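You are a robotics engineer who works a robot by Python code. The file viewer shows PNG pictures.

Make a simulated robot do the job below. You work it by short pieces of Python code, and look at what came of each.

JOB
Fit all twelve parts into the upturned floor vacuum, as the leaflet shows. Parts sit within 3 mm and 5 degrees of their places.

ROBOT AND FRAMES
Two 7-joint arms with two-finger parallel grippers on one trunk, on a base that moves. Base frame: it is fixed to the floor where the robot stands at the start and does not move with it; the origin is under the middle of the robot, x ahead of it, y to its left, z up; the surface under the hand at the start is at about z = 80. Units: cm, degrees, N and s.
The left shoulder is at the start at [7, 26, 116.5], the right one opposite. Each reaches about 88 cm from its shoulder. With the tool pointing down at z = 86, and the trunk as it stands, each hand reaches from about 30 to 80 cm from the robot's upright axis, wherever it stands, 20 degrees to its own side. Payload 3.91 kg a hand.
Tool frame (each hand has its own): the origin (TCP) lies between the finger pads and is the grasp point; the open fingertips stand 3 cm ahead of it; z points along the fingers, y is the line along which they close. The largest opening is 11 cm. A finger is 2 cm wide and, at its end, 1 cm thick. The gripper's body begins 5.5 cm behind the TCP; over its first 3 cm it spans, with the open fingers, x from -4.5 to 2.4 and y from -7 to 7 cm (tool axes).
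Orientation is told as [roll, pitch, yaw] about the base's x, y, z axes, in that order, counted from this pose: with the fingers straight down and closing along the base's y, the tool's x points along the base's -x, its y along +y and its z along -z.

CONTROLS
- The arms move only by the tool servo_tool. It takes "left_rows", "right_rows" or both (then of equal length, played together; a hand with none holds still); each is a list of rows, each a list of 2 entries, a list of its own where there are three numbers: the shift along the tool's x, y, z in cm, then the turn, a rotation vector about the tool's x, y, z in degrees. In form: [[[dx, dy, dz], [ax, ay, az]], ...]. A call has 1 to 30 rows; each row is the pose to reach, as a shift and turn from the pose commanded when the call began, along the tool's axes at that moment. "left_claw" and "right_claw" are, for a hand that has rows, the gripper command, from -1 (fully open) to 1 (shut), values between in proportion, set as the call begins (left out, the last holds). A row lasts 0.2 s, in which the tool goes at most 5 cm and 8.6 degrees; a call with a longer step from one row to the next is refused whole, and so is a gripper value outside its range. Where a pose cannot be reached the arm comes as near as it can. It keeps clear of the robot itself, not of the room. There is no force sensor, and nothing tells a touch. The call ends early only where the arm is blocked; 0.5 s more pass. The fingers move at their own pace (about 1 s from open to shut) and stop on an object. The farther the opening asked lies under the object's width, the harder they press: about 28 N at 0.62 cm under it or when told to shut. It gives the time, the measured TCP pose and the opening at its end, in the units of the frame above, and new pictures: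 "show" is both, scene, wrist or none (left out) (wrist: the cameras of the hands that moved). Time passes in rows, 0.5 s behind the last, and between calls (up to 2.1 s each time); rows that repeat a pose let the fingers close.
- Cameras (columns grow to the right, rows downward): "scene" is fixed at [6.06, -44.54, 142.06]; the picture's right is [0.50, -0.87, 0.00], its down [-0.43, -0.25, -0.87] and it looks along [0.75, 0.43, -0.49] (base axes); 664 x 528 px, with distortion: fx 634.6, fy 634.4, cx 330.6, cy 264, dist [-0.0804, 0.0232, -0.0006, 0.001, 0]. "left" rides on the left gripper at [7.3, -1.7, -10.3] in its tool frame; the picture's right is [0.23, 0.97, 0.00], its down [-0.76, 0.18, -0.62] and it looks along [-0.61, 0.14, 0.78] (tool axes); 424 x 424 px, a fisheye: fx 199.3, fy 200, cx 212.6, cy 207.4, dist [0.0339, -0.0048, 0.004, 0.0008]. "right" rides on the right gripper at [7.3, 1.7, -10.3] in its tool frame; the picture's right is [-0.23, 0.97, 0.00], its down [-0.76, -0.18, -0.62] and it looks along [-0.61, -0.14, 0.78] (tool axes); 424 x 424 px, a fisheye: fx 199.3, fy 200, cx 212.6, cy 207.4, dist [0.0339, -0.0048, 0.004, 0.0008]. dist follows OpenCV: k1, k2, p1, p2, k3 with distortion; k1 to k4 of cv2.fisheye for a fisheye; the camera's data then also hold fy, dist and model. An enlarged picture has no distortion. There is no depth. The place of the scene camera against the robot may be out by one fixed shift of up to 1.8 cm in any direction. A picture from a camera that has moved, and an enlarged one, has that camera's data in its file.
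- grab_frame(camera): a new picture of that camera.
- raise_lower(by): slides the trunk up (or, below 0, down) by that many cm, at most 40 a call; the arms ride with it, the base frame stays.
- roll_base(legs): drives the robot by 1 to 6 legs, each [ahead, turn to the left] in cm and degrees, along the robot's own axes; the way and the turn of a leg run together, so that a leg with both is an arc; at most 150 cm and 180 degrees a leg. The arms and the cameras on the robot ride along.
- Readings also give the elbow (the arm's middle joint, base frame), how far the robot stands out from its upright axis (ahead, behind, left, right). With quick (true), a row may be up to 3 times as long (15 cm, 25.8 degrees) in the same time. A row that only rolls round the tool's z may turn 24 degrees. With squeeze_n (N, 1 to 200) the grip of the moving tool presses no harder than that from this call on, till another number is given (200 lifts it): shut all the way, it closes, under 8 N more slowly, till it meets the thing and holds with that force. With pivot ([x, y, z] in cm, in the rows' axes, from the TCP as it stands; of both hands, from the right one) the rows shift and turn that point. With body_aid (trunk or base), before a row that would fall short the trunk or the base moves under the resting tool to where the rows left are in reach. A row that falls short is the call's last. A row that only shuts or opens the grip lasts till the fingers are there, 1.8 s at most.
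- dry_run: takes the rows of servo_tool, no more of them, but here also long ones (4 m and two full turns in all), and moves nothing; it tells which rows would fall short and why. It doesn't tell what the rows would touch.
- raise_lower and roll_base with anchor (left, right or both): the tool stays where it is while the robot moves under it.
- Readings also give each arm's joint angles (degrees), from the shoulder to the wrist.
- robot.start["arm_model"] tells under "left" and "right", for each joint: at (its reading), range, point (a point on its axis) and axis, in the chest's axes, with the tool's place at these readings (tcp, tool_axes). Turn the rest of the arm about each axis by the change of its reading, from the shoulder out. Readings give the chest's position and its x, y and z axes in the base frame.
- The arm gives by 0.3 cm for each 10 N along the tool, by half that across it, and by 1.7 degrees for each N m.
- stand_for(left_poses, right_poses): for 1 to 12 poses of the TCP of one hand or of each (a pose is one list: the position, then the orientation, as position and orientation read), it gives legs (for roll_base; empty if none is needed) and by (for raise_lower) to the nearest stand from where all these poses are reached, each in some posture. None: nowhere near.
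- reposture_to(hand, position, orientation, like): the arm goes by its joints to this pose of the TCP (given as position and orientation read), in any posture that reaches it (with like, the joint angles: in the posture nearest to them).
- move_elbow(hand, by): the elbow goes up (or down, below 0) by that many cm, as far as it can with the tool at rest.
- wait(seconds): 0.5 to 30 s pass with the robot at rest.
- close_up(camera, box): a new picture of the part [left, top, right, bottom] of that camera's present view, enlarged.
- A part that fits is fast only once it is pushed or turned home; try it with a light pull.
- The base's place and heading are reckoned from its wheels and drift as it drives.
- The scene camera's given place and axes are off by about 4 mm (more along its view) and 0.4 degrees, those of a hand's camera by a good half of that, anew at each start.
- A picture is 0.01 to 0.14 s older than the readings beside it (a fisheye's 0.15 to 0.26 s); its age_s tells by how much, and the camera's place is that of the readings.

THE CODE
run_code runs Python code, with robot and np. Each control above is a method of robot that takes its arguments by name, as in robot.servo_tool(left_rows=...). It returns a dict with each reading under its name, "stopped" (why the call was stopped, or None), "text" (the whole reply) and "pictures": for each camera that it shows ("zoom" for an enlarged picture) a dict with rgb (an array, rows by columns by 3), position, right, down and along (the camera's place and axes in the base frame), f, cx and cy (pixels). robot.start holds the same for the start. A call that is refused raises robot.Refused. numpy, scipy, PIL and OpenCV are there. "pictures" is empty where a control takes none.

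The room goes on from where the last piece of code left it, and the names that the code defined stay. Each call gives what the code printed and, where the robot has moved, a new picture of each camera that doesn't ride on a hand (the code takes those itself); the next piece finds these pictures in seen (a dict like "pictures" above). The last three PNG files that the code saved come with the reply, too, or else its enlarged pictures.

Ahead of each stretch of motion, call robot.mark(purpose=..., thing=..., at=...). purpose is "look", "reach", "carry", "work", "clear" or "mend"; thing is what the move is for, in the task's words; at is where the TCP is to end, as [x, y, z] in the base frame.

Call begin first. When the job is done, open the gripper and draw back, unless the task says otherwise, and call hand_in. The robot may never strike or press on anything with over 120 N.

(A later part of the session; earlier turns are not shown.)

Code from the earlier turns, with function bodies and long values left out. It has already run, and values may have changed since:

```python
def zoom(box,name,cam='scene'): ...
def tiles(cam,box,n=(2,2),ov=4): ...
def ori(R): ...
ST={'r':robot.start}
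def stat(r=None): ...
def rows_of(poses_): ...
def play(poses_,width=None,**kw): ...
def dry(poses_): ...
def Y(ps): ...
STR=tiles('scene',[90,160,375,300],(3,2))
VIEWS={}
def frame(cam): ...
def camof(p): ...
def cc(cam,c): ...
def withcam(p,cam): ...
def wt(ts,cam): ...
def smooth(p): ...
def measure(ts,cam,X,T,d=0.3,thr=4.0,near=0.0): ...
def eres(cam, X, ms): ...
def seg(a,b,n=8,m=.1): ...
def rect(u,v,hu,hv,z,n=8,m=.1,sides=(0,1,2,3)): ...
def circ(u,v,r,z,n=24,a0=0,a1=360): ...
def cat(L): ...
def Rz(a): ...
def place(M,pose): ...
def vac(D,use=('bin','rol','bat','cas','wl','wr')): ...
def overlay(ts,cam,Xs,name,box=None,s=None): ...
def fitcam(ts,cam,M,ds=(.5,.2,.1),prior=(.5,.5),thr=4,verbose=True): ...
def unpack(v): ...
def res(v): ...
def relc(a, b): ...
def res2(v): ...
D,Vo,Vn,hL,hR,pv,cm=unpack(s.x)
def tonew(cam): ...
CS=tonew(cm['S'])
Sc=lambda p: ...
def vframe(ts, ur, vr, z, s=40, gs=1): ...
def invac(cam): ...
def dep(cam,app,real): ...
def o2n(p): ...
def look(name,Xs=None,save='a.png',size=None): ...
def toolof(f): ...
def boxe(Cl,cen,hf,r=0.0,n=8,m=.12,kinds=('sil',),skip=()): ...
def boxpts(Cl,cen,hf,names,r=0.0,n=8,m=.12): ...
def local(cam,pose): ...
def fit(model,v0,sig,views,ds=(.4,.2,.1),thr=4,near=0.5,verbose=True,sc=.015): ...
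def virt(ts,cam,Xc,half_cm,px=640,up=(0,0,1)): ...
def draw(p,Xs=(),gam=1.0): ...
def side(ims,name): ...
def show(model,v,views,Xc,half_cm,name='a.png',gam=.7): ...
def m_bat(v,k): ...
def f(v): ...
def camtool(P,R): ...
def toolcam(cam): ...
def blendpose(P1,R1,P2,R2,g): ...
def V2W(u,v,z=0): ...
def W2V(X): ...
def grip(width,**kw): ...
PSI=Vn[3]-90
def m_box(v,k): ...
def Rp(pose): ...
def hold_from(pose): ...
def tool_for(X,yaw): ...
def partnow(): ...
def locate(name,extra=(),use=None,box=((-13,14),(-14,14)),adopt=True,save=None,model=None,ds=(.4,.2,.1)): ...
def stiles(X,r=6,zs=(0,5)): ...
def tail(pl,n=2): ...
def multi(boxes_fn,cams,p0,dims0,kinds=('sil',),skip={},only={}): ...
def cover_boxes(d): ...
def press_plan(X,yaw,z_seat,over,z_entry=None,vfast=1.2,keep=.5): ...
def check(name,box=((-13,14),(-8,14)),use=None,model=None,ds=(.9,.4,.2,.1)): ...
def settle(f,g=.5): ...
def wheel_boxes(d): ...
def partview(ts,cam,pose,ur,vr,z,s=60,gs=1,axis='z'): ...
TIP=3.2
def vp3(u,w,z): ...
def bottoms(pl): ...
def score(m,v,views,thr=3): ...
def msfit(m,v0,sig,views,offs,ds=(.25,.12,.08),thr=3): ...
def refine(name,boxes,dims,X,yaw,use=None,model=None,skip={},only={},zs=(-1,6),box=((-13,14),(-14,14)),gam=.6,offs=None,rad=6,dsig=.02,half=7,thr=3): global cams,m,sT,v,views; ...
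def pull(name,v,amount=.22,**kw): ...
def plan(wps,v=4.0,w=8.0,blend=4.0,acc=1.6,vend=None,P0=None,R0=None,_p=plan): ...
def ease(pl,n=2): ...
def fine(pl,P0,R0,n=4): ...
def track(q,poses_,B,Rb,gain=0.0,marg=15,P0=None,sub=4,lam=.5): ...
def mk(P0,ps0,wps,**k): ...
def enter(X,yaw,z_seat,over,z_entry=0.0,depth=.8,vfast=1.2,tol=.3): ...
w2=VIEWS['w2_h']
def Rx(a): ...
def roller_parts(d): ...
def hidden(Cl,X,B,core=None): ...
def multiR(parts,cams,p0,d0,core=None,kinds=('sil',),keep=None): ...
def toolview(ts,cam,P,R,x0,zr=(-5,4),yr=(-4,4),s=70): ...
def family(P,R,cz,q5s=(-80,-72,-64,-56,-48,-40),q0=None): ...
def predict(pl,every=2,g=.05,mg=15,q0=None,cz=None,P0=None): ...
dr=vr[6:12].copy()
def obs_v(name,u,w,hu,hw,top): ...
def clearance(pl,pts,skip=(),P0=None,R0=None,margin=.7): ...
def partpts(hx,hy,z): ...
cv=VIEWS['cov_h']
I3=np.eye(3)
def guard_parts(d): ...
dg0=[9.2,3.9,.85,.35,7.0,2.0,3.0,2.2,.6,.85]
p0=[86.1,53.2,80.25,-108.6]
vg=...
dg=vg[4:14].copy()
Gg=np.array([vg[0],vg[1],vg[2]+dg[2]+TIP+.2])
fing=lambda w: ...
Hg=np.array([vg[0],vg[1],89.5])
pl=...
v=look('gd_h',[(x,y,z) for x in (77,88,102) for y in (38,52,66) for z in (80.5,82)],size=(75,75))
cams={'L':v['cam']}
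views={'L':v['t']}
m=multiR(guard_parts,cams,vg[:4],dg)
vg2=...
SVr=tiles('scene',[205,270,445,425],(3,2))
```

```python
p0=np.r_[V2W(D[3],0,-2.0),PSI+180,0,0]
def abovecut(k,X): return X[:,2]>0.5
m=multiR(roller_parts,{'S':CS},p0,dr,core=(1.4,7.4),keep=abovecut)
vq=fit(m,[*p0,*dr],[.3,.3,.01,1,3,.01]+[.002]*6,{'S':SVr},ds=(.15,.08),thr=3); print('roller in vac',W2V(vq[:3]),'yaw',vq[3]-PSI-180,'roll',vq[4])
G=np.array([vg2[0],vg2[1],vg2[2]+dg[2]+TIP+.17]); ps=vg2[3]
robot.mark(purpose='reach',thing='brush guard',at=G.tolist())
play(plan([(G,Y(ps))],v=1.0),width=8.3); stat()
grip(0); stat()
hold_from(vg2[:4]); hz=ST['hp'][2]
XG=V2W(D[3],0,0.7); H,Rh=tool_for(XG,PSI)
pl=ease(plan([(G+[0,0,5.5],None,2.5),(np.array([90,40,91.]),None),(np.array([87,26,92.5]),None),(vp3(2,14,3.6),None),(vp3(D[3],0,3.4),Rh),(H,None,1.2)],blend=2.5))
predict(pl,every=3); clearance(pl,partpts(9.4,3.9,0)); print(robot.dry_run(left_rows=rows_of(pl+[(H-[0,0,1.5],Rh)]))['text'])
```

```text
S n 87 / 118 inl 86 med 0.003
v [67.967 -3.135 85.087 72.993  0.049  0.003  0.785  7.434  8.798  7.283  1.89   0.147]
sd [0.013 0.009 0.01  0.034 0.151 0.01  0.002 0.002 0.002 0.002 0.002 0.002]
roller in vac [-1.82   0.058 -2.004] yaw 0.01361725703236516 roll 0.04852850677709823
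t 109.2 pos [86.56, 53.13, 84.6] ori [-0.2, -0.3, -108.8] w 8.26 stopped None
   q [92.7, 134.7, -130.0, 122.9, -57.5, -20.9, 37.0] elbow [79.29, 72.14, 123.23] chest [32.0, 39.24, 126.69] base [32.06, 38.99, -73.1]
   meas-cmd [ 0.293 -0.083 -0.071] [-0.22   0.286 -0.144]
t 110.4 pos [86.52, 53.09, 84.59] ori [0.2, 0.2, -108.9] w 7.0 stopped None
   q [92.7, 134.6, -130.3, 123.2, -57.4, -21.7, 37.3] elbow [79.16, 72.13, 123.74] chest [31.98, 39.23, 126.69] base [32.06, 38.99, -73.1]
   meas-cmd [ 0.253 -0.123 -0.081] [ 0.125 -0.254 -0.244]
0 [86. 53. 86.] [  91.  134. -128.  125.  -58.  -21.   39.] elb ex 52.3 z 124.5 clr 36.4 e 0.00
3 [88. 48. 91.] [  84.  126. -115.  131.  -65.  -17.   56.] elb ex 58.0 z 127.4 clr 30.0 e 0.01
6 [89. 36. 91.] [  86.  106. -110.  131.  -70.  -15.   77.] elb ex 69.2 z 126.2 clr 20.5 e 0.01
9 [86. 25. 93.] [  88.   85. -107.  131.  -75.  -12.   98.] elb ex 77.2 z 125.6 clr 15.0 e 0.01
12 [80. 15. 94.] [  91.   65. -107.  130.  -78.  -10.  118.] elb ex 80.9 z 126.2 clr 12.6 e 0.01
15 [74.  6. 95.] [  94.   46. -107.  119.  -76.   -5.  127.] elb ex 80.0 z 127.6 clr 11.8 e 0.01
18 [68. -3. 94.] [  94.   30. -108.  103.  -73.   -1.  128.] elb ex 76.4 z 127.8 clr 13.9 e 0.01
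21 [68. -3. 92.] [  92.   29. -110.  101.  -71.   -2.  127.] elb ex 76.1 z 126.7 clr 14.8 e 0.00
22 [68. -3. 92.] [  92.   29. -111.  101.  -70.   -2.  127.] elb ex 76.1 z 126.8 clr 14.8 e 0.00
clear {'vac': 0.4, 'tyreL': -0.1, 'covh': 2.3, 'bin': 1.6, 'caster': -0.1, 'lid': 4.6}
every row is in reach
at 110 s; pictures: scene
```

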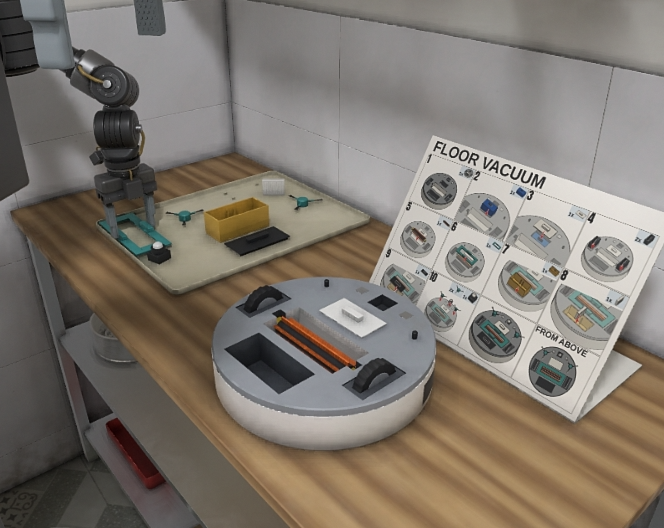

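```python
pl=ease(plan([(G+[0,0,7],None,2.5),(np.array([90,40,92.]),None),(np.array([88,29,92.3]),None),(vp3(5.5,23,3.7),None),(vp3(D[3],0,3.7),Rh),(H,None,1.2)],blend=2))
predict(pl,every=0); clearance(pl,partpts(9.4,3.9,0)); t=robot.dry_run(left_rows=rows_of(pl+[(H-[0,0,1.5],Rh)]))['text']; print(len(pl),t)
```

```text
15 [76.  8. 95.] [  92.   51. -104.  122.  -79.   -6.  125.] elb ex 80.7 z 126.7 clr 12.2 e 0.01
23 [68. -3. 92.] [  91.   29. -110.  101.  -71.   -2.  127.] elb ex 76.1 z 126.5 clr 15.0 e 0.00
clear {'vac': 0.4, 'tyreL': 0.6, 'covh': 2.5, 'postL': 2.5, 'bin': 2.4, 'caster': 2.1, 'lid': 5.6}
24 every row is in reach
at 110 s; pictures: scene
```

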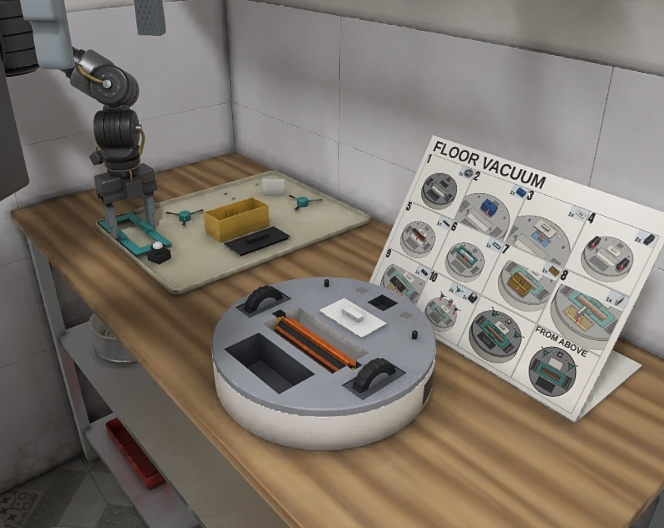

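```python
robot.mark(purpose='carry',thing='brush guard',at=(H-[0,0,1.25]).tolist())
play(pl+[pl[-1]]); stat()
def vacx(names):
    """fixed edges to find the vacuum by, as parts cover the wells"""
    L=[]
    if 'bin' in names: L+=rect(D[0],0,D[1],D[2],0,10)
    if 'cas' in names: L+=rect(D[9],0,D[10],D[11],0,6)
    if 'wl' in names: L+=rect(D[12],D[13],D[14],D[15],0,8)
    if 'wr' in names: L+=rect(D[12],-D[13],D[14],D[15],0,8)
    if 'cov' in names: L+=rect(D[6],0,2.55,4.55,.27,8)
    if 'pads' in names: L+=rect(12.1,4.68,.8,.8,.03,3,.2)+rect(12.1,-4.68,.8,.8,.03,3,.2)
    return cat(L)
MG=vacx(('bin','cas'))
v=locate('gd_p',box=((-13,14),(-12,12)),model=MG)
sT=stiles(XG,9,(-1,3)); cams={'L':v['cam'],'S':CS}; views={'L':v['t'],'S':sT}
m=multiR(guard_parts,cams,partnow(),dg)
vp=msfit(m,[*partnow(),*dg],[.5,.5,.5,1,1,1]+[.01,.01,.001]+[.01]*7,views,[np.zeros(3)],ds=(.2,.1,.06))
print('in vac',W2V(vp[:3]),'target',D[3],'yaw',(vp[3]-PSI+180)%360-180,'tilt',vp[4:6],'in tool',ST['R'].T@(vp[:3]-ST['P']))
side([draw(virt(views[k],cams[k],vp[:3],11),[m(vp,k)[1],place(MG,Vn)[0]],.7) for k in views],'a.png')
```

```text
t 115.6 pos [68.19, -3.26, 91.71] ori [-0.3, -0.2, -107.0] w 7.0 stopped None
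   q [93.0, 29.3, -112.7, 101.3, -68.3, -1.4, 127.4] elbow [84.37, 11.53, 127.31] chest [32.11, 39.0, 126.4] base [32.06, 38.99, -73.1]
   meas-cmd [ 0.183 -0.053 -0.414] [-0.103  0.345  0.02 ]
n 54 of 64 med 0.0031 c [ 0.05  -0.14   0.086  0.047  0.087  0.221]
vision-cmd [ 0.032  0.045 -0.147] [-0.033  0.208  0.12 ]
L n 182 / 263 inl 181 med 0.007
S n 199 / 242 inl 190 med 0.006
v [  67.97    -3.344   87.623 -106.92    -0.243   -0.335    9.383    3.879    0.963    0.359    7.19     2.006    2.938    2.189    0.584    0.897]
sd [0.002 0.002 0.004 0.015 0.051 0.026 0.003 0.003 0.001 0.005 0.005 0.002 0.003 0.004 0.003 0.006]
in vac [-1.756 -0.141  0.533] target -1.7600001115639154 yaw 0.09983236867253709 tilt [-0.243 -0.335] in tool [-0.187  0.001  4.354]
at 116 s; pictures: scene, a.png
```

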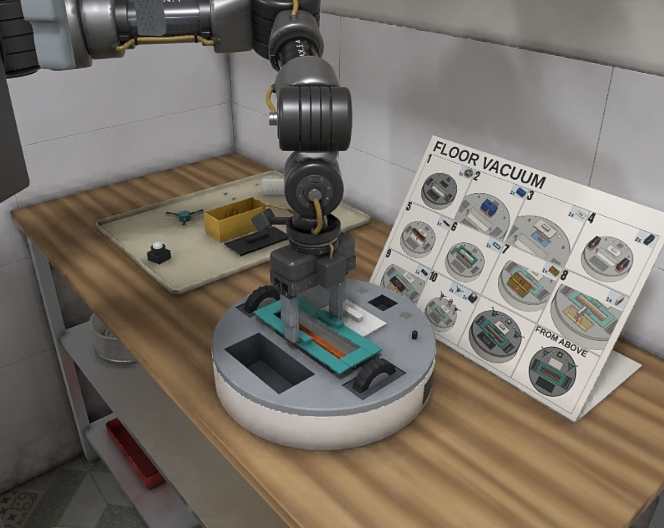

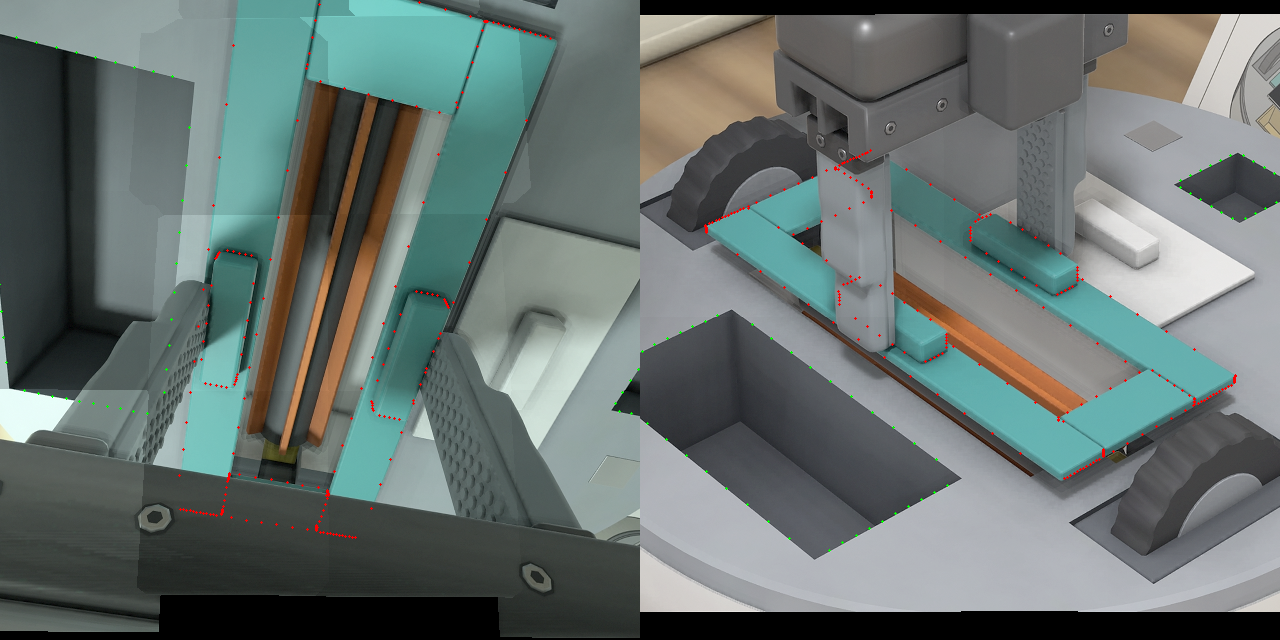

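```python
hold_from(vp)
pl=press_plan(XG,PSI,-.57,.65); print(len(pl))
robot.mark(purpose='work',thing='brush guard',at=(pl[-1][0]+[0,0,.65]).tolist())
play(tail(pl)); stat()
v=check('gd_in',model=MG,box=((-13,14),(-12,12)))
sT1=stiles(XG,9,(-1,3))
side([draw(virt(v['t'],v['cam'],XG,11),[],gam=.7),draw(virt(sT1,CS,XG,10),[],gam=.7)],'b.png')
```

```text
5
t 117.2 pos [68.23, -3.05, 90.78] ori [0.1, 0.3, -107.0] w 7.0 stopped None
   q [91.9, 28.5, -113.5, 99.9, -67.8, -2.0, 126.8] elbow [83.87, 11.41, 126.28] chest [31.99, 39.39, 126.49] base [32.06, 38.99, -73.1]
   meas-cmd [ 0.179 -0.005  0.554] [ 0.041 -0.061 -0.001]
n 54 of 64 med 0.003 c [-0.058  0.385 -0.439 -0.077 -0.186 -0.077]
vision-cmd [-0.017 -0.017  0.572] [ 0.064 -0.199  0.055]
part by hand [-1.758 -0.012 -0.648] cmd [-1.76 -0.   -1.22]
at 117 s; pictures: scene, b.png
```

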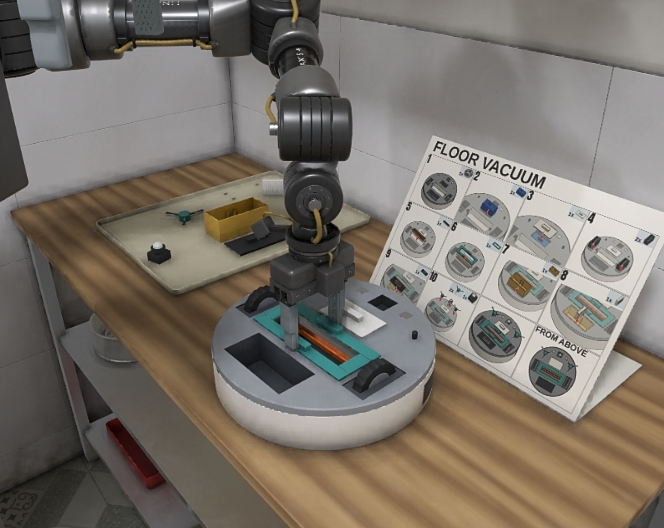

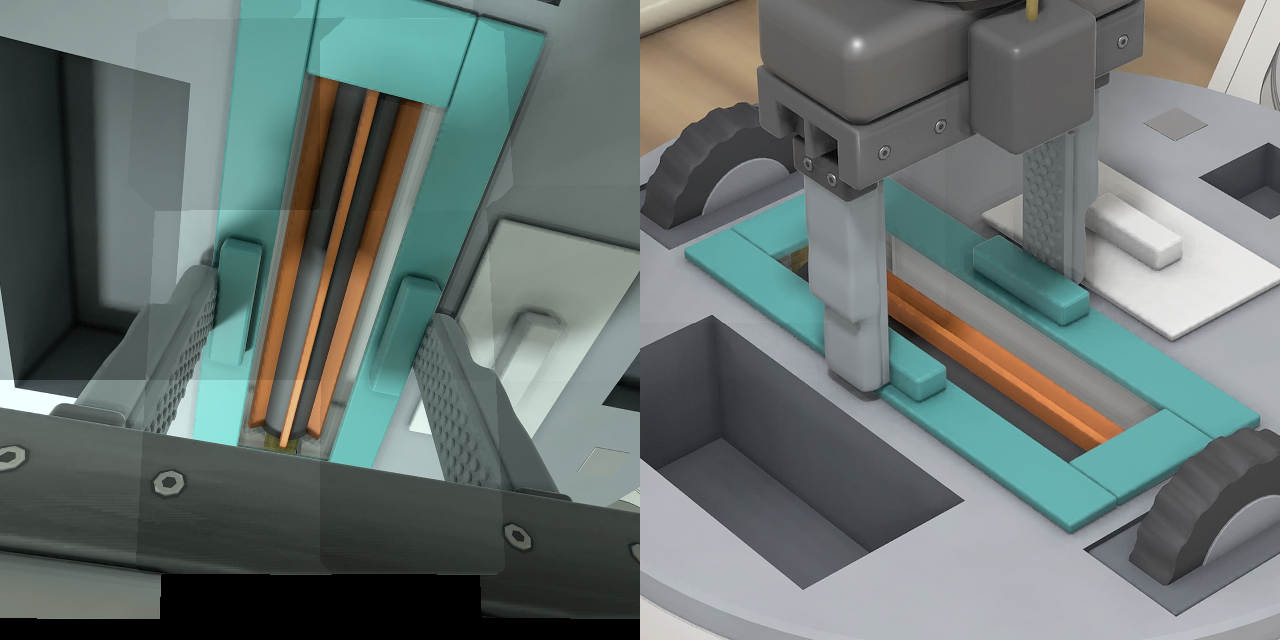

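```python
v=pull('gd_pull',v,model=MG,box=((-13,14),(-12,12)))
w1=VIEWS['w1_h']
def bin_parts(d):
    # hx, hy, height, wall, rib x, rib half thickness, rib depth, rib top
    hx,hy,H,t=d[:4]
    B=[((0,s*(hy-t/2),H/2),(hx,t/2,H/2),.03,10,I3) for s in(1,-1)]+[((s*(hx-t/2),0,H/2),(t/2,hy,H/2),.03,6,I3) for s in(1,-1)]
    B+=[((a*d[4],s*(hy-t-d[6]/2),(d[7]+.2)/2),(d[5],d[6]/2,(d[7]-.2)/2),.02,4,I3) for s in(1,-1) for a in(1,-1)]
    return B
side([draw(virt(w1['t'],w1['cam'],[100.1,36.6,83],8),gam=.7),draw(virt(w2['t'],w2['cam'],[100.1,36.6,83],7),gam=.7)],'a.png')
z1=zoom([555,265,625,335],'b.png')
```

```text
t 118.0 pos [68.23, -3.05, 90.78] ori [0.2, 0.5, -107.0] w 7.0 stopped None
   q [91.9, 28.6, -113.3, 100.3, -68.0, -2.2, 127.1] elbow [83.78, 11.13, 126.39] chest [32.01, 39.14, 126.44] base [32.06, 38.99, -73.1]
   meas-cmd [ 0.179 -0.005 -0.238] [ 0.203 -0.215 -0.002]
n 54 of 64 med 0.003 c [-0.056 -0.091  0.185 -0.124 -0.183 -0.086]
vision-cmd [-0.016 -0.02  -0.218] [ 0.11  -0.205  0.046]
part by hand [-1.757 -0.011 -0.647] cmd [-1.76  -0.    -0.428]
at 118 s; pictures: scene, a.png, b.png
```

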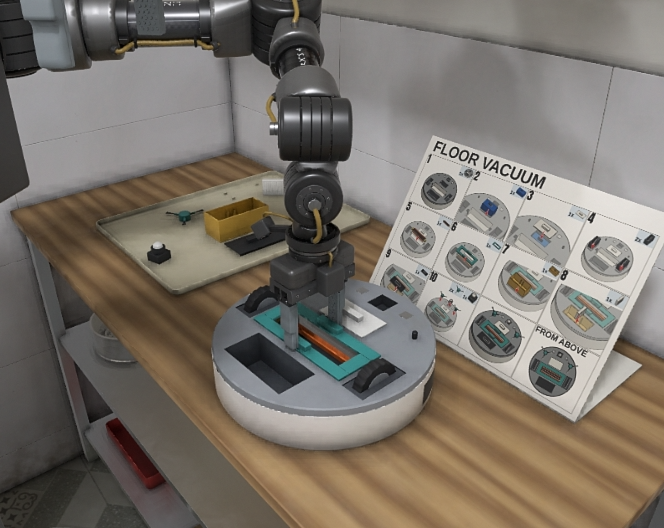

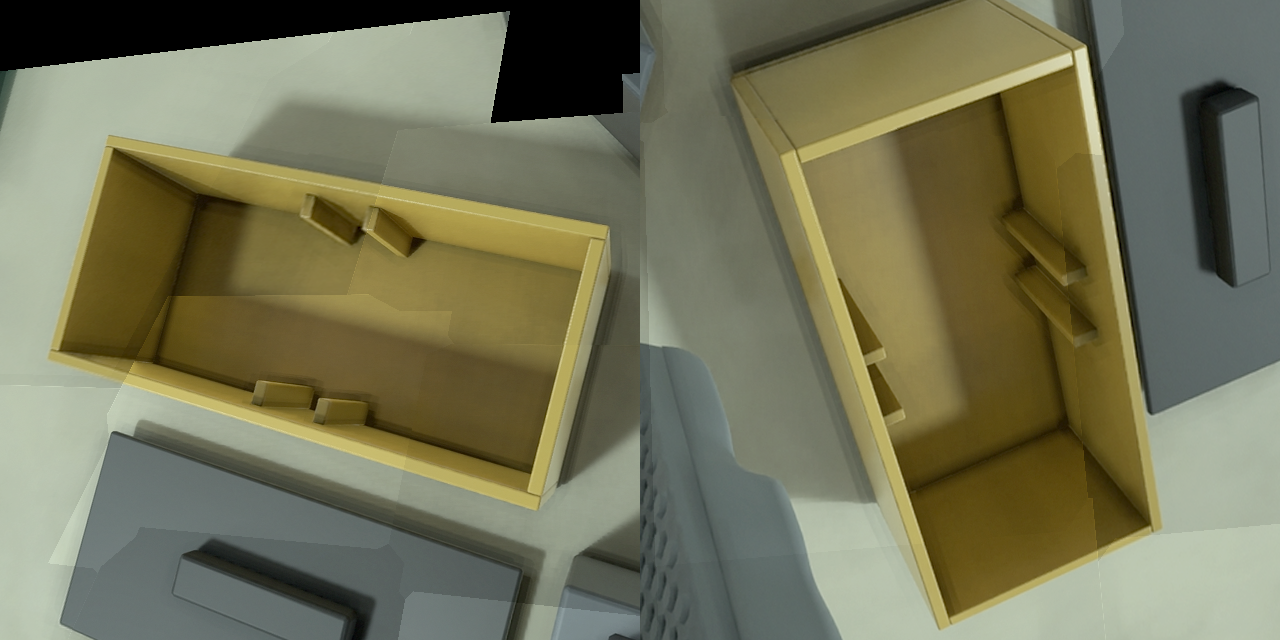

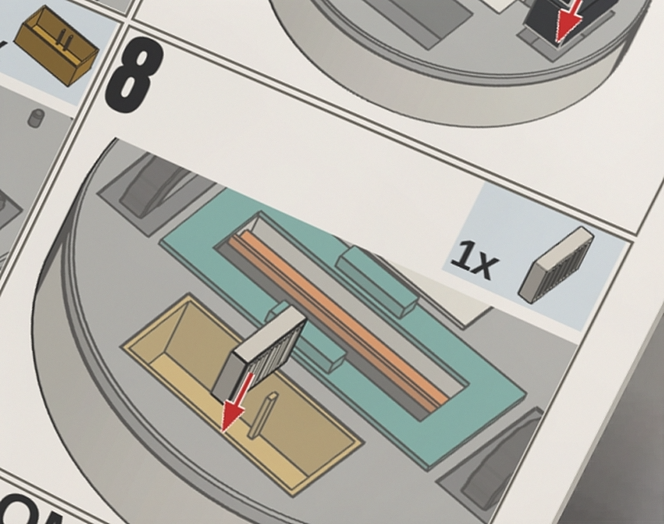

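```python
cams={'L':w2['cam'],'S':CS}; views={'L':w2['t'],'S':STR}
db0=[6.1,2.9,4.9,.22,.75,.1,.5,3.6]; p0=[100.1,36.6,80.25,-19.0]
m=multiR(bin_parts,cams,p0,db0)
vb_=msfit(m,[*p0,*db0,0,0],[1,1,.1,2,.2,.2,.2,.1,.2,.05,.2,.4,.3,.3],views,[np.array([a,b,0]) for a in(-.25,0,.25) for b in (-.25,0,.25)],ds=(.2,.12,.07))
show(m,vb_,views,vb_[:3]+[0,0,3],8,gam=.7)
```

```text
L n 228 / 243 inl 215 med 0.009
S n 161 / 184 inl 147 med 0.007
v [ 99.812  36.543  80.208 -18.433   6.124   2.931   4.867   0.277   0.827  -0.023   0.584   3.592  -0.067   0.107]
sd [0.007 0.002 0.01  0.024 0.002 0.002 0.005 0.004 0.004 0.006 0.005 0.01  0.004 0.011]
at 118 s; pictures: a.png
```

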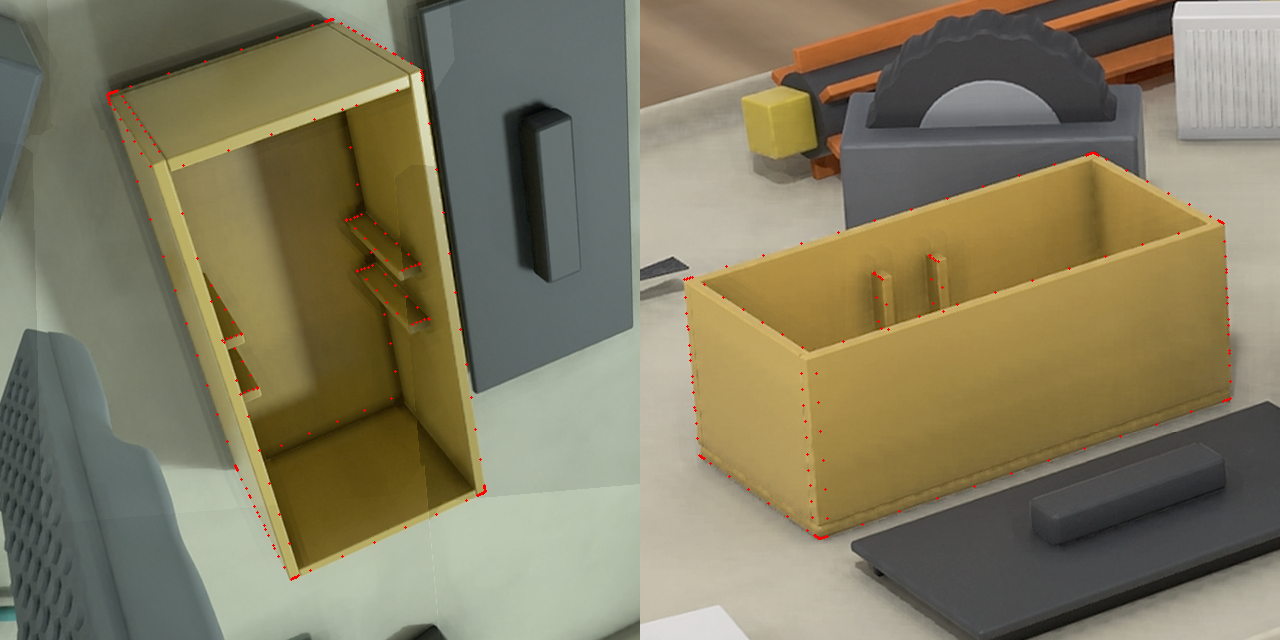

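```python
db=np.array([6.1,2.9,4.85,.25,.83,.11,.55,3.6])
robot.mark(purpose='clear',thing='brush guard',at=(ST['P']+[0,0,3]).tolist())
grip(8.4); stat()
Hb=np.array([vb_[0],vb_[1],90.5])
robot.mark(purpose='reach',thing='dust bin',at=[vb_[0],vb_[1],85.8])
pl=ease(plan([(ST['P']+[0,0,2.8],None,2.5),(V2W(4,13,7.0),None),(np.array([89,23,91.5]),None),(Hb,Y(vb_[3]-90))],blend=3),3)
predict(pl,every=0); clearance(pl,fing(8.4),skip=('vac',)); t=robot.dry_run(left_rows=rows_of(pl))['text']; print(len(pl),t)
```

```text
t 118.6 pos [68.19, -3.19, 90.95] ori [0.3, 0.3, -107.0] w 8.37 stopped None
   q [92.1, 28.6, -113.3, 100.2, -68.1, -1.9, 127.0] elbow [84.18, 11.34, 126.47] chest [32.01, 39.11, 126.46] base [32.06, 38.98, -73.1]
   meas-cmd [ 0.139 -0.145 -0.068] [-0.017 -0.252 -0.002]
5 [79. 10. 94.] [  99.   55. -117.  121.  -70.   -6.  120.] elb ex 81.0 z 128.7 clr 10.3 e 0.02
18 [100.  37.  90.] [  98.  105. -116.  107.  -74.   -7.   56.] elb ex 69.4 z 124.1 clr 21.6 e 0.00
clear {'tyreL': 0.9, 'covh': 2.4, 'postL': 2.5, 'bin': 2.0, 'lid': 5.4}
19 every row is in reach
at 119 s; pictures: scene
```

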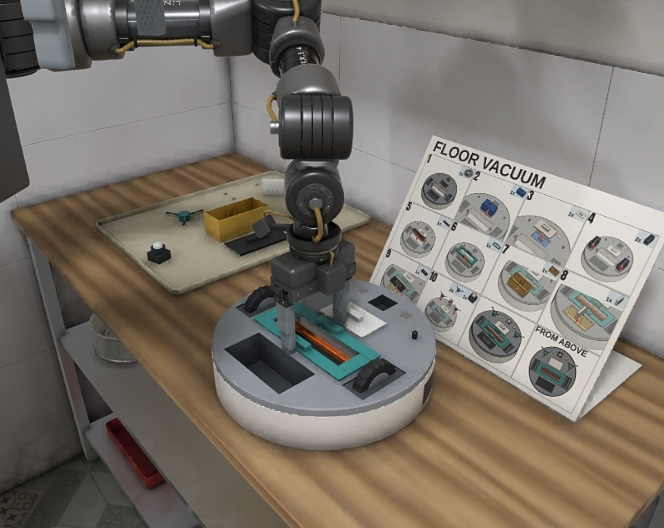

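```python
play(pl); stat()
v=look('bin_h',[(x,y,z) for x in (90,104,122) for y in (24,38,54) for z in (80.5,85)],size=(75,75)); print(len(v['t']))
settle(v['fr'],.5); v['cam']=camtool(ST['P'],ST['R'])
cams={'L':v['cam']}; views={'L':v['t']}
m=multiR(bin_parts,cams,vb_[:4],db)
vb2=msfit(m,[*vb_[:4],*db],[1,1,.3,2,.005,.005,.03,.03,.05,.03,.1,.1],views,[np.array([a,b,0]) for a in(-.2,0,.2) for b in (-.2,0,.2)],ds=(.15,.1,.06))
show(m,vb2,views,vb2[:3]+[0,0,3],8,'b.png',gam=.7)
partview(v['t'],v['cam'],vb2[:4],(-7,7),(-4,4),vb2[11],s=60).save('c.png')
```

```text
t 122.5 pos [100.12, 36.23, 90.47] ori [-0.1, 0.0, -108.5] w 8.37 stopped None
   q [95.8, 104.5, -114.8, 106.5, -72.1, -6.8, 56.0] elbow [92.92, 57.08, 124.82] chest [31.98, 39.13, 126.7] base [32.06, 38.99, -73.1]
   meas-cmd [ 0.308 -0.313 -0.03 ] [ 0.032  0.095 -0.067]
20
est-cmd [ 0.186 -0.089  0.051] [0.083 0.055 0.023]
L n 184 / 218 inl 179 med 0.008
v [ 99.982  36.62   80.518 -18.424   6.099   2.914   4.604   0.259   0.811   0.151   0.638   3.394]
sd [0.002 0.006 0.022 0.032 0.005 0.003 0.016 0.006 0.003 0.003 0.01  0.017]
at 123 s; pictures: scene, a.png, b.png, c.png
```

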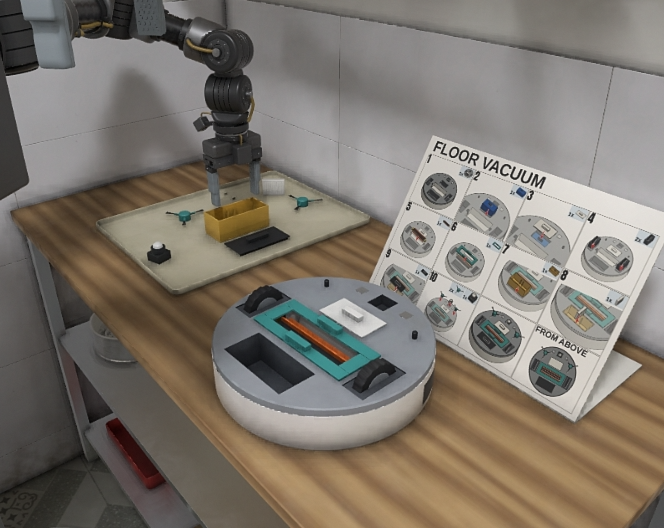

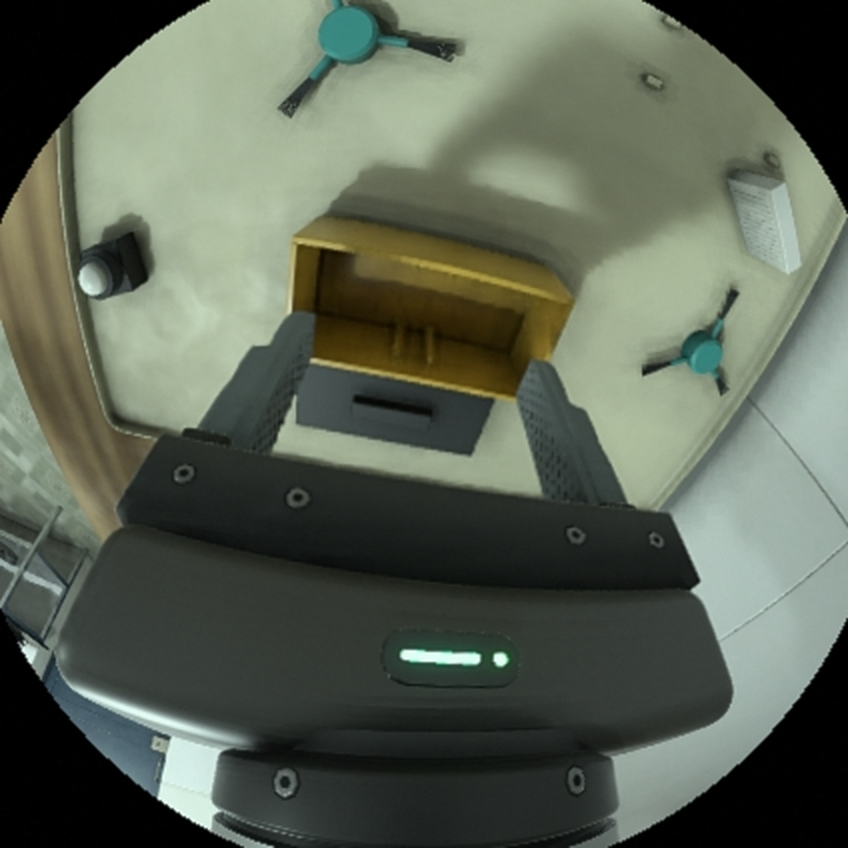

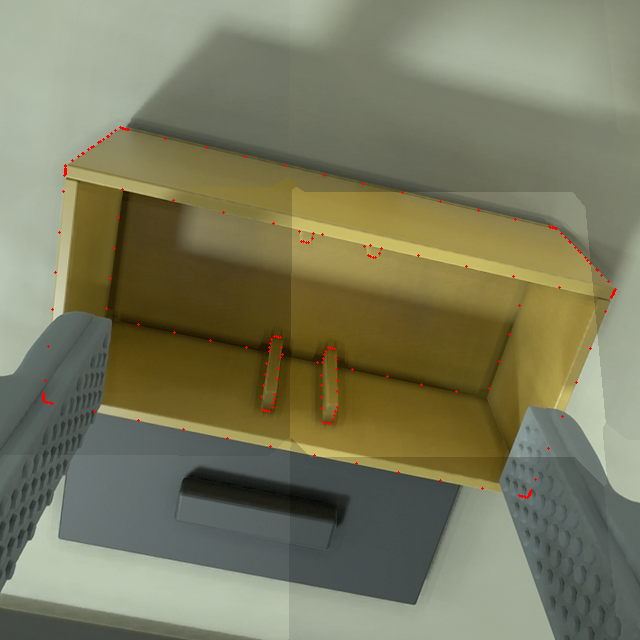

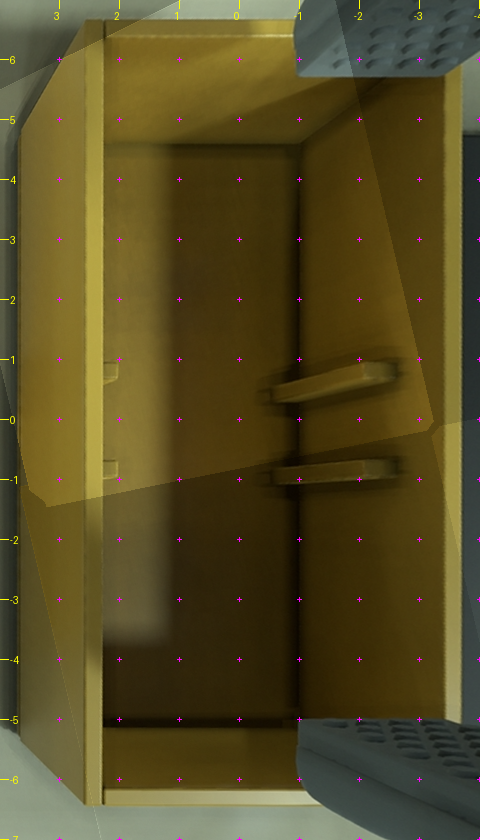

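```python
top=vb2[2]+vb2[6]; G=np.array([vb2[0],vb2[1],top-2.3+TIP]); ps=vb2[3]-90
play(plan([(G,Y(ps))],v=1.6)); 
grip(10.3); stat()
v=look('bin_g',[G+[x,y,z] for x in (-7,7) for y in (-6,6) for z in (-6,0)],size=(75,75),save=None); v['cam']=camtool(ST['P'],ST['R'])
draw(virt(v['t'],v['cam'],G-[0,0,2],8,900),gam=.7).save('a.png')
```

```text
t 129.0 pos [100.23, 36.43, 86.05] ori [-0.1, 0.0, -108.5] w 9.76 stopped None
   q [92.7, 101.1, -123.8, 102.6, -59.7, -7.0, 54.5] elbow [93.73, 55.36, 124.89] chest [31.97, 39.13, 126.7] base [32.06, 38.99, -73.1]
   meas-cmd [ 0.248 -0.19   0.028] [ 0.032  0.095 -0.076]
at 129 s; pictures: scene, a.png
```

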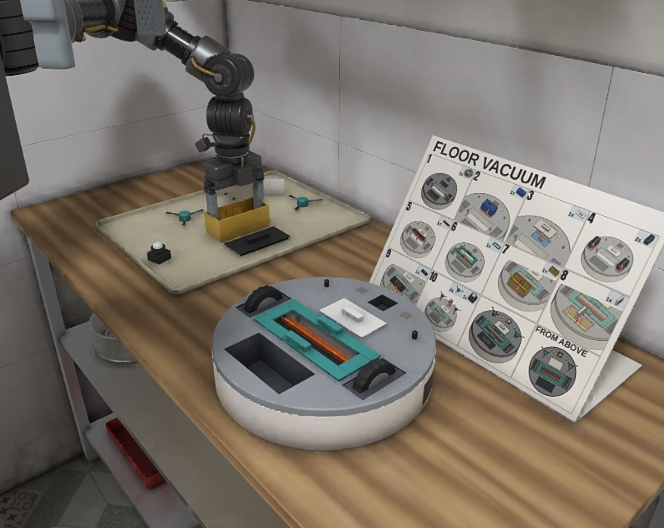

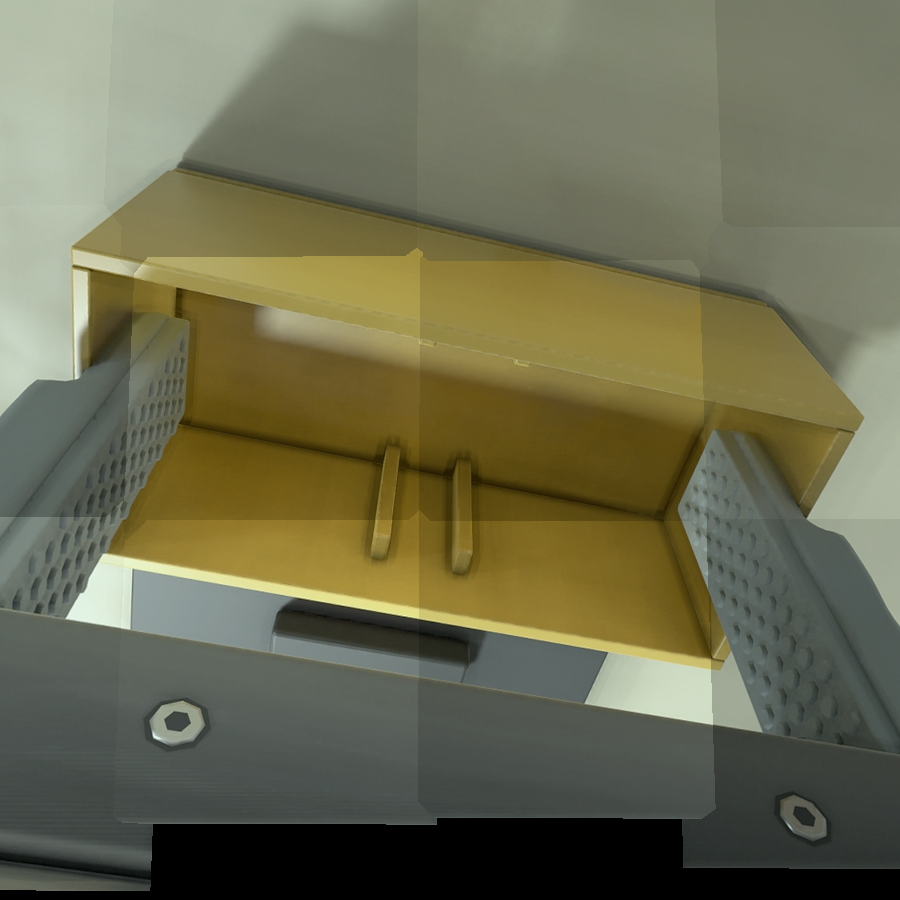

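```python
hold_from(np.r_[vb2[0],vb2[1],top-4.85,vb2[3]]); hz=ST['hp'][2]
YB=Vn[3]-90   # the bin's long axis across the vacuum
XB=V2W(D[0],0,0.9); H,Rh=tool_for(XB,YB); print(ori(Rh),hz)
pl=ease(plan([(G+[0,0,4.5],None,2.0),(np.array([88,26,92.3]),Y(-128)),(vp3(3.5,20,3.6),Y(-150)),(vp3(-4,8,3.6),Y(-180)),(vp3(D[0],0,2.6),Rh),(H,None,1.0)],blend=2.5),3)
predict(pl,every=3); clearance(pl,partpts(6.1,2.9,0),skip=('bin',)); t=robot.dry_run(left_rows=rows_of(pl+[(H-[0,0,3],Rh),(H-[0,0,6.5],Rh)]))['text']; print(len(pl),t)
```

```text
[  0.     0.   162.98] 5.75
0 [100.  37.  87.] [  93.  102. -122.  104.  -62.   -7.   55.] elb ex 70.6 z 124.8 clr 20.2 e 0.00
3 [95. 33. 91.] [  94.  100. -114.  116.  -73.   -9.   62.] elb ex 71.6 z 125.2 clr 19.2 e 0.02
6 [87. 25. 93.] [  95.   85. -114.  129.  -75.  -12.   75.] elb ex 77.2 z 125.9 clr 14.8 e 0.02
9 [80. 16. 96.] [  98.   66. -112.  132.  -77.   -7.   81.] elb ex 80.8 z 128.2 clr 10.9 e 0.01
12 [72.  9. 96.] [  99.   46. -112.  128.  -74.   -5.   74.] elb ex 80.1 z 129.9 clr 9.9 e 0.01
15 [63.  2. 96.] [  98.   28. -111.  117.  -71.   -2.   61.] elb ex 75.5 z 130.2 clr 13.0 e 0.02
18 [60. -1. 94.] [  96.   21. -112.  111.  -69.   -2.   54.] elb ex 73.2 z 129.0 clr 15.6 e 0.00
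21 [60. -1. 94.] [  95.   21. -112.  111.  -69.   -2.   54.] elb ex 73.1 z 128.9 clr 15.7 e 0.00
21 [60. -1. 94.] [  95.   21. -112.  111.  -69.   -2.   54.] elb ex 73.1 z 128.9 clr 15.7 e 0.00
clear {'vac': 0.6, 'tyreL': 0.4, 'lid': 2.5}
22 every row is in reach
at 129 s; pictures: scene
```

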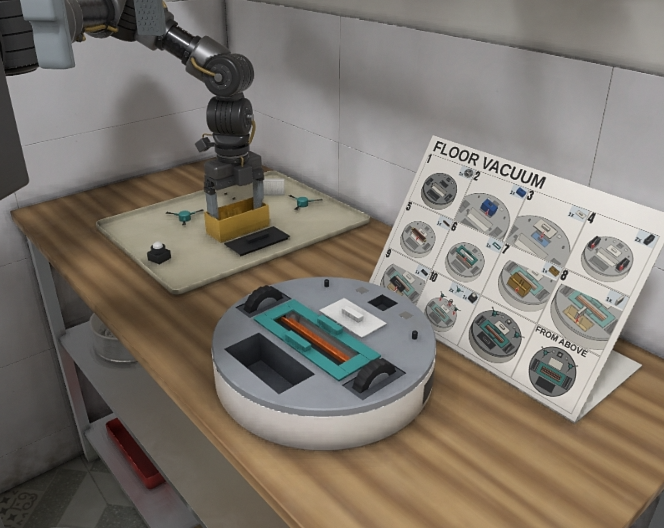

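```python
robot.mark(purpose='carry',thing='dust bin',at=(H-[0,0,5.8]).tolist())
play(plan([(G+[0,0,4],None)],v=2.0)); stat()
v=look('bin_l',[ST['P']+[x,y,z] for x in (-7,7) for y in (-6,6) for z in (-6,0)],size=(75,75),save=None); v['cam']=camtool(ST['P'],ST['R'])
cams={'L':v['cam']}; views={'L':v['t']}; db=np.array([6.1,2.9,4.85,.25,.81,.15,.6,3.6])
def nobottom(k,X): return X[:,2]>0.6
m=multiR(bin_parts,cams,partnow(),db,keep=nobottom)
vq=msfit(m,[*partnow(),*db],[.5,.5,.5,1,1,1]+[.003]*8,views,[np.zeros(3)],ds=(.2,.1,.06)); print('expected',partnow())
show(m,vq,views,vq[:3]+[0,0,3],8,'b.png',gam=.7)
```

```text
t 130.1 pos [100.19, 36.54, 90.12] ori [-0.1, 0.0, -108.5] w 9.76 stopped None
   q [93.1, 104.2, -114.2, 106.0, -69.9, -6.4, 55.5] elbow [92.85, 56.97, 124.97] chest [32.02, 39.12, 126.7] base [32.06, 38.99, -73.1]
   meas-cmd [ 0.208 -0.08   0.098] [ 0.032  0.095 -0.076]
L n 139 / 154 inl 139 med 0.005
v [ 99.921  36.448  84.278 -18.418  -0.096   0.07    6.095   2.909   4.848   0.251   0.814   0.151   0.599   3.602]
sd [0.004 0.006 0.008 0.046 0.08  0.084 0.003 0.002 0.003 0.003 0.002 0.002 0.003 0.003]
expected [ 99.982  36.62   84.272 -18.424   0.      0.   ]
at 130 s; pictures: scene, b.png
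```

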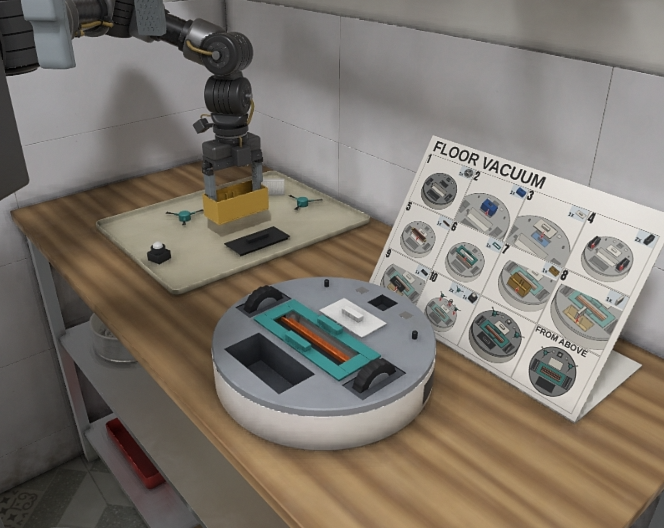

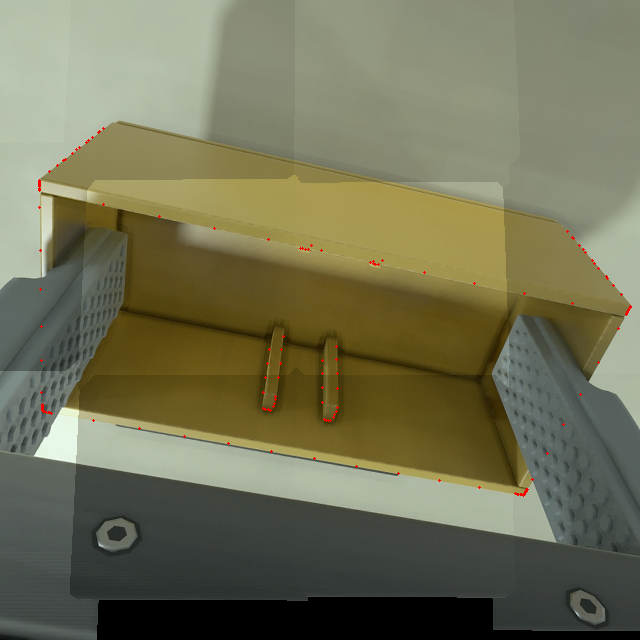

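```python
hold_from(vq[:6]); hz=ST['hp'][2]
SVg=tiles('scene',[205,270,445,425],(3,2)); gv=VIEWS['gd_pull']
cg={'L':gv['cam'],'S':CS}; p0=np.r_[V2W(D[3],0,-.6),PSI,0,0]
mg=multiR(guard_parts,cg,p0,dg)
vgs=fit(mg,[*p0,*dg],[.3,.3,.3,1,.5,.5]+[.01,.01,.001]+[.01]*7,{'L':gv['t'],'S':SVg},ds=(.12,.06),thr=3); print('guard in vac',W2V(vgs[:3]),vgs[3]-PSI,vgs[4:6])
GU=W2V(vgs[:3]); dgs=vgs[6:16]
def landmarks(names,Cw):
    """edges in the vacuum's frame for a camera at Cw"""
    L=[vacx(names)]
    if 'guard' in names:
        pose=np.r_[GU,-90+vgs[3]-PSI]; Cl=local((W2V(Cw),None),pose); B=guard_parts(dgs); LL=[]
        for c,hf,r,n,_ in B: LL+=boxpts(Cl,c,hf,boxe(Cl,c,hf),r=r,n=n)
        X,T=cat(LL); k=~hidden(Cl,X,B); L.append(place((X[k],T[k]),pose))
    return cat(L)
H,Rh=tool_for(XB,YB)
pl=ease(plan([(np.array([88,26,92.3]),Y(-128)),(vp3(3.5,20,3.6),Y(-150)),(vp3(-5,7,3.6),Y(-180)),(vp3(D[0],0,3.2),Rh),(H,None,1.0)],blend=2.5),3)
predict(pl,every=0); clearance(pl,partpts(6.1,2.9,0),skip=('bin',)); t=robot.dry_run(left_rows=rows_of(pl+[(H-[0,0,3],Rh),(H-[0,0,6.5],Rh)]))['text']; print(len(pl),t); assert 'every row' in t
play(pl); stat()
MB=landmarks(('guard','wl','wr','cas'),camtool(ST['P'],ST['R'])[0])
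v=locate('bin_p',box=((-16,8),(-14,14)),model=MB)
sT=stiles(XB,7,(-1,6)); cams={'L':v['cam'],'S':CS}; views={'L':v['t'],'S':sT}
m=multiR(bin_parts,cams,partnow(),db,keep=nobottom)
vp=msfit(m,[*partnow(),*db],[.5,.5,.5,1,1,1]+[.005]*8,views,[np.zeros(3)],ds=(.2,.1,.06))
print('in vac',W2V(vp[:3]),'target',D[0],'yaw',(vp[3]-YB+180)%360-180,'tilt',vp[4:6],'in tool',ST['R'].T@(vp[:3]-ST['P']),ST['hp'])
side([draw(virt(views[k],cams[k],vp[:3]+[0,0,2],10),[m(vp,k)[1],place(MB,Vn)[0]],.7) for k in views],'a.png')
```

```text
L n 185 / 262 inl 178 med 0.008
S n 211 / 243 inl 202 med 0.008
v [  68.006   -3.211   86.504 -106.95     0.109    0.053    9.375    3.881    0.963    0.387    7.22     2.009    2.938    2.178    0.585    0.901]
sd [0.002 0.002 0.004 0.017 0.048 0.025 0.003 0.003 0.001 0.006 0.007 0.002 0.003 0.004 0.003 0.006]
guard in vac [-1.76  -0.003 -0.587] 0.06982833564258328 [0.109 0.053]
10 [74. 10. 96.] [  98.   50. -111.  130.  -75.   -5.   79.] elb ex 80.7 z 129.4 clr 9.9 e 0.02
20 [60. -1. 94.] [  95.   21. -112.  111.  -69.   -2.   54.] elb ex 73.2 z 128.9 clr 15.6 e 0.00
clear {'vac': 0.6, 'tyreL': 0.8, 'lid': 2.4}
21 every row is in reach
t 134.4 pos [60.54, -0.95, 93.65] ori [-0.1, 0.2, 162.9] w 9.76 stopped None
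   q [95.9, 21.2, -112.7, 110.7, -69.1, -2.0, 54.2] elbow [80.07, 8.73, 129.09] chest [32.12, 39.15, 126.26] base [32.06, 38.99, -73.1]
   meas-cmd [ 0.093 -0.06  -0.085] [ 0.132 -0.149 -0.073]
n 236 of 364 med 0.018 c [ 0.324 -0.053  0.163 -0.225  0.647  0.46 ]
vision-cmd [-0.031 -0.174 -0.188] [ 0.776 -0.279 -0.04 ]
L n 135 / 154 inl 131 med 0.013
S n 111 / 138 inl 102 med 0.008
v [  60.276   -0.931   87.865 -106.737    0.002    0.434    6.087    2.916    4.835    0.258    0.812    0.155    0.612    3.615]
sd [0.004 0.002 0.005 0.029 0.053 0.038 0.003 0.003 0.005 0.004 0.003 0.003 0.004 0.005]
in vac [-9.819 -0.086  0.774] target -9.840471651763188 yaw 0.28349550624267295 tilt [0.002 0.434] in tool [-0.186 -0.011  5.682] [-0.182 -0.004  5.744]
at 134 s; pictures: scene, a.png
```

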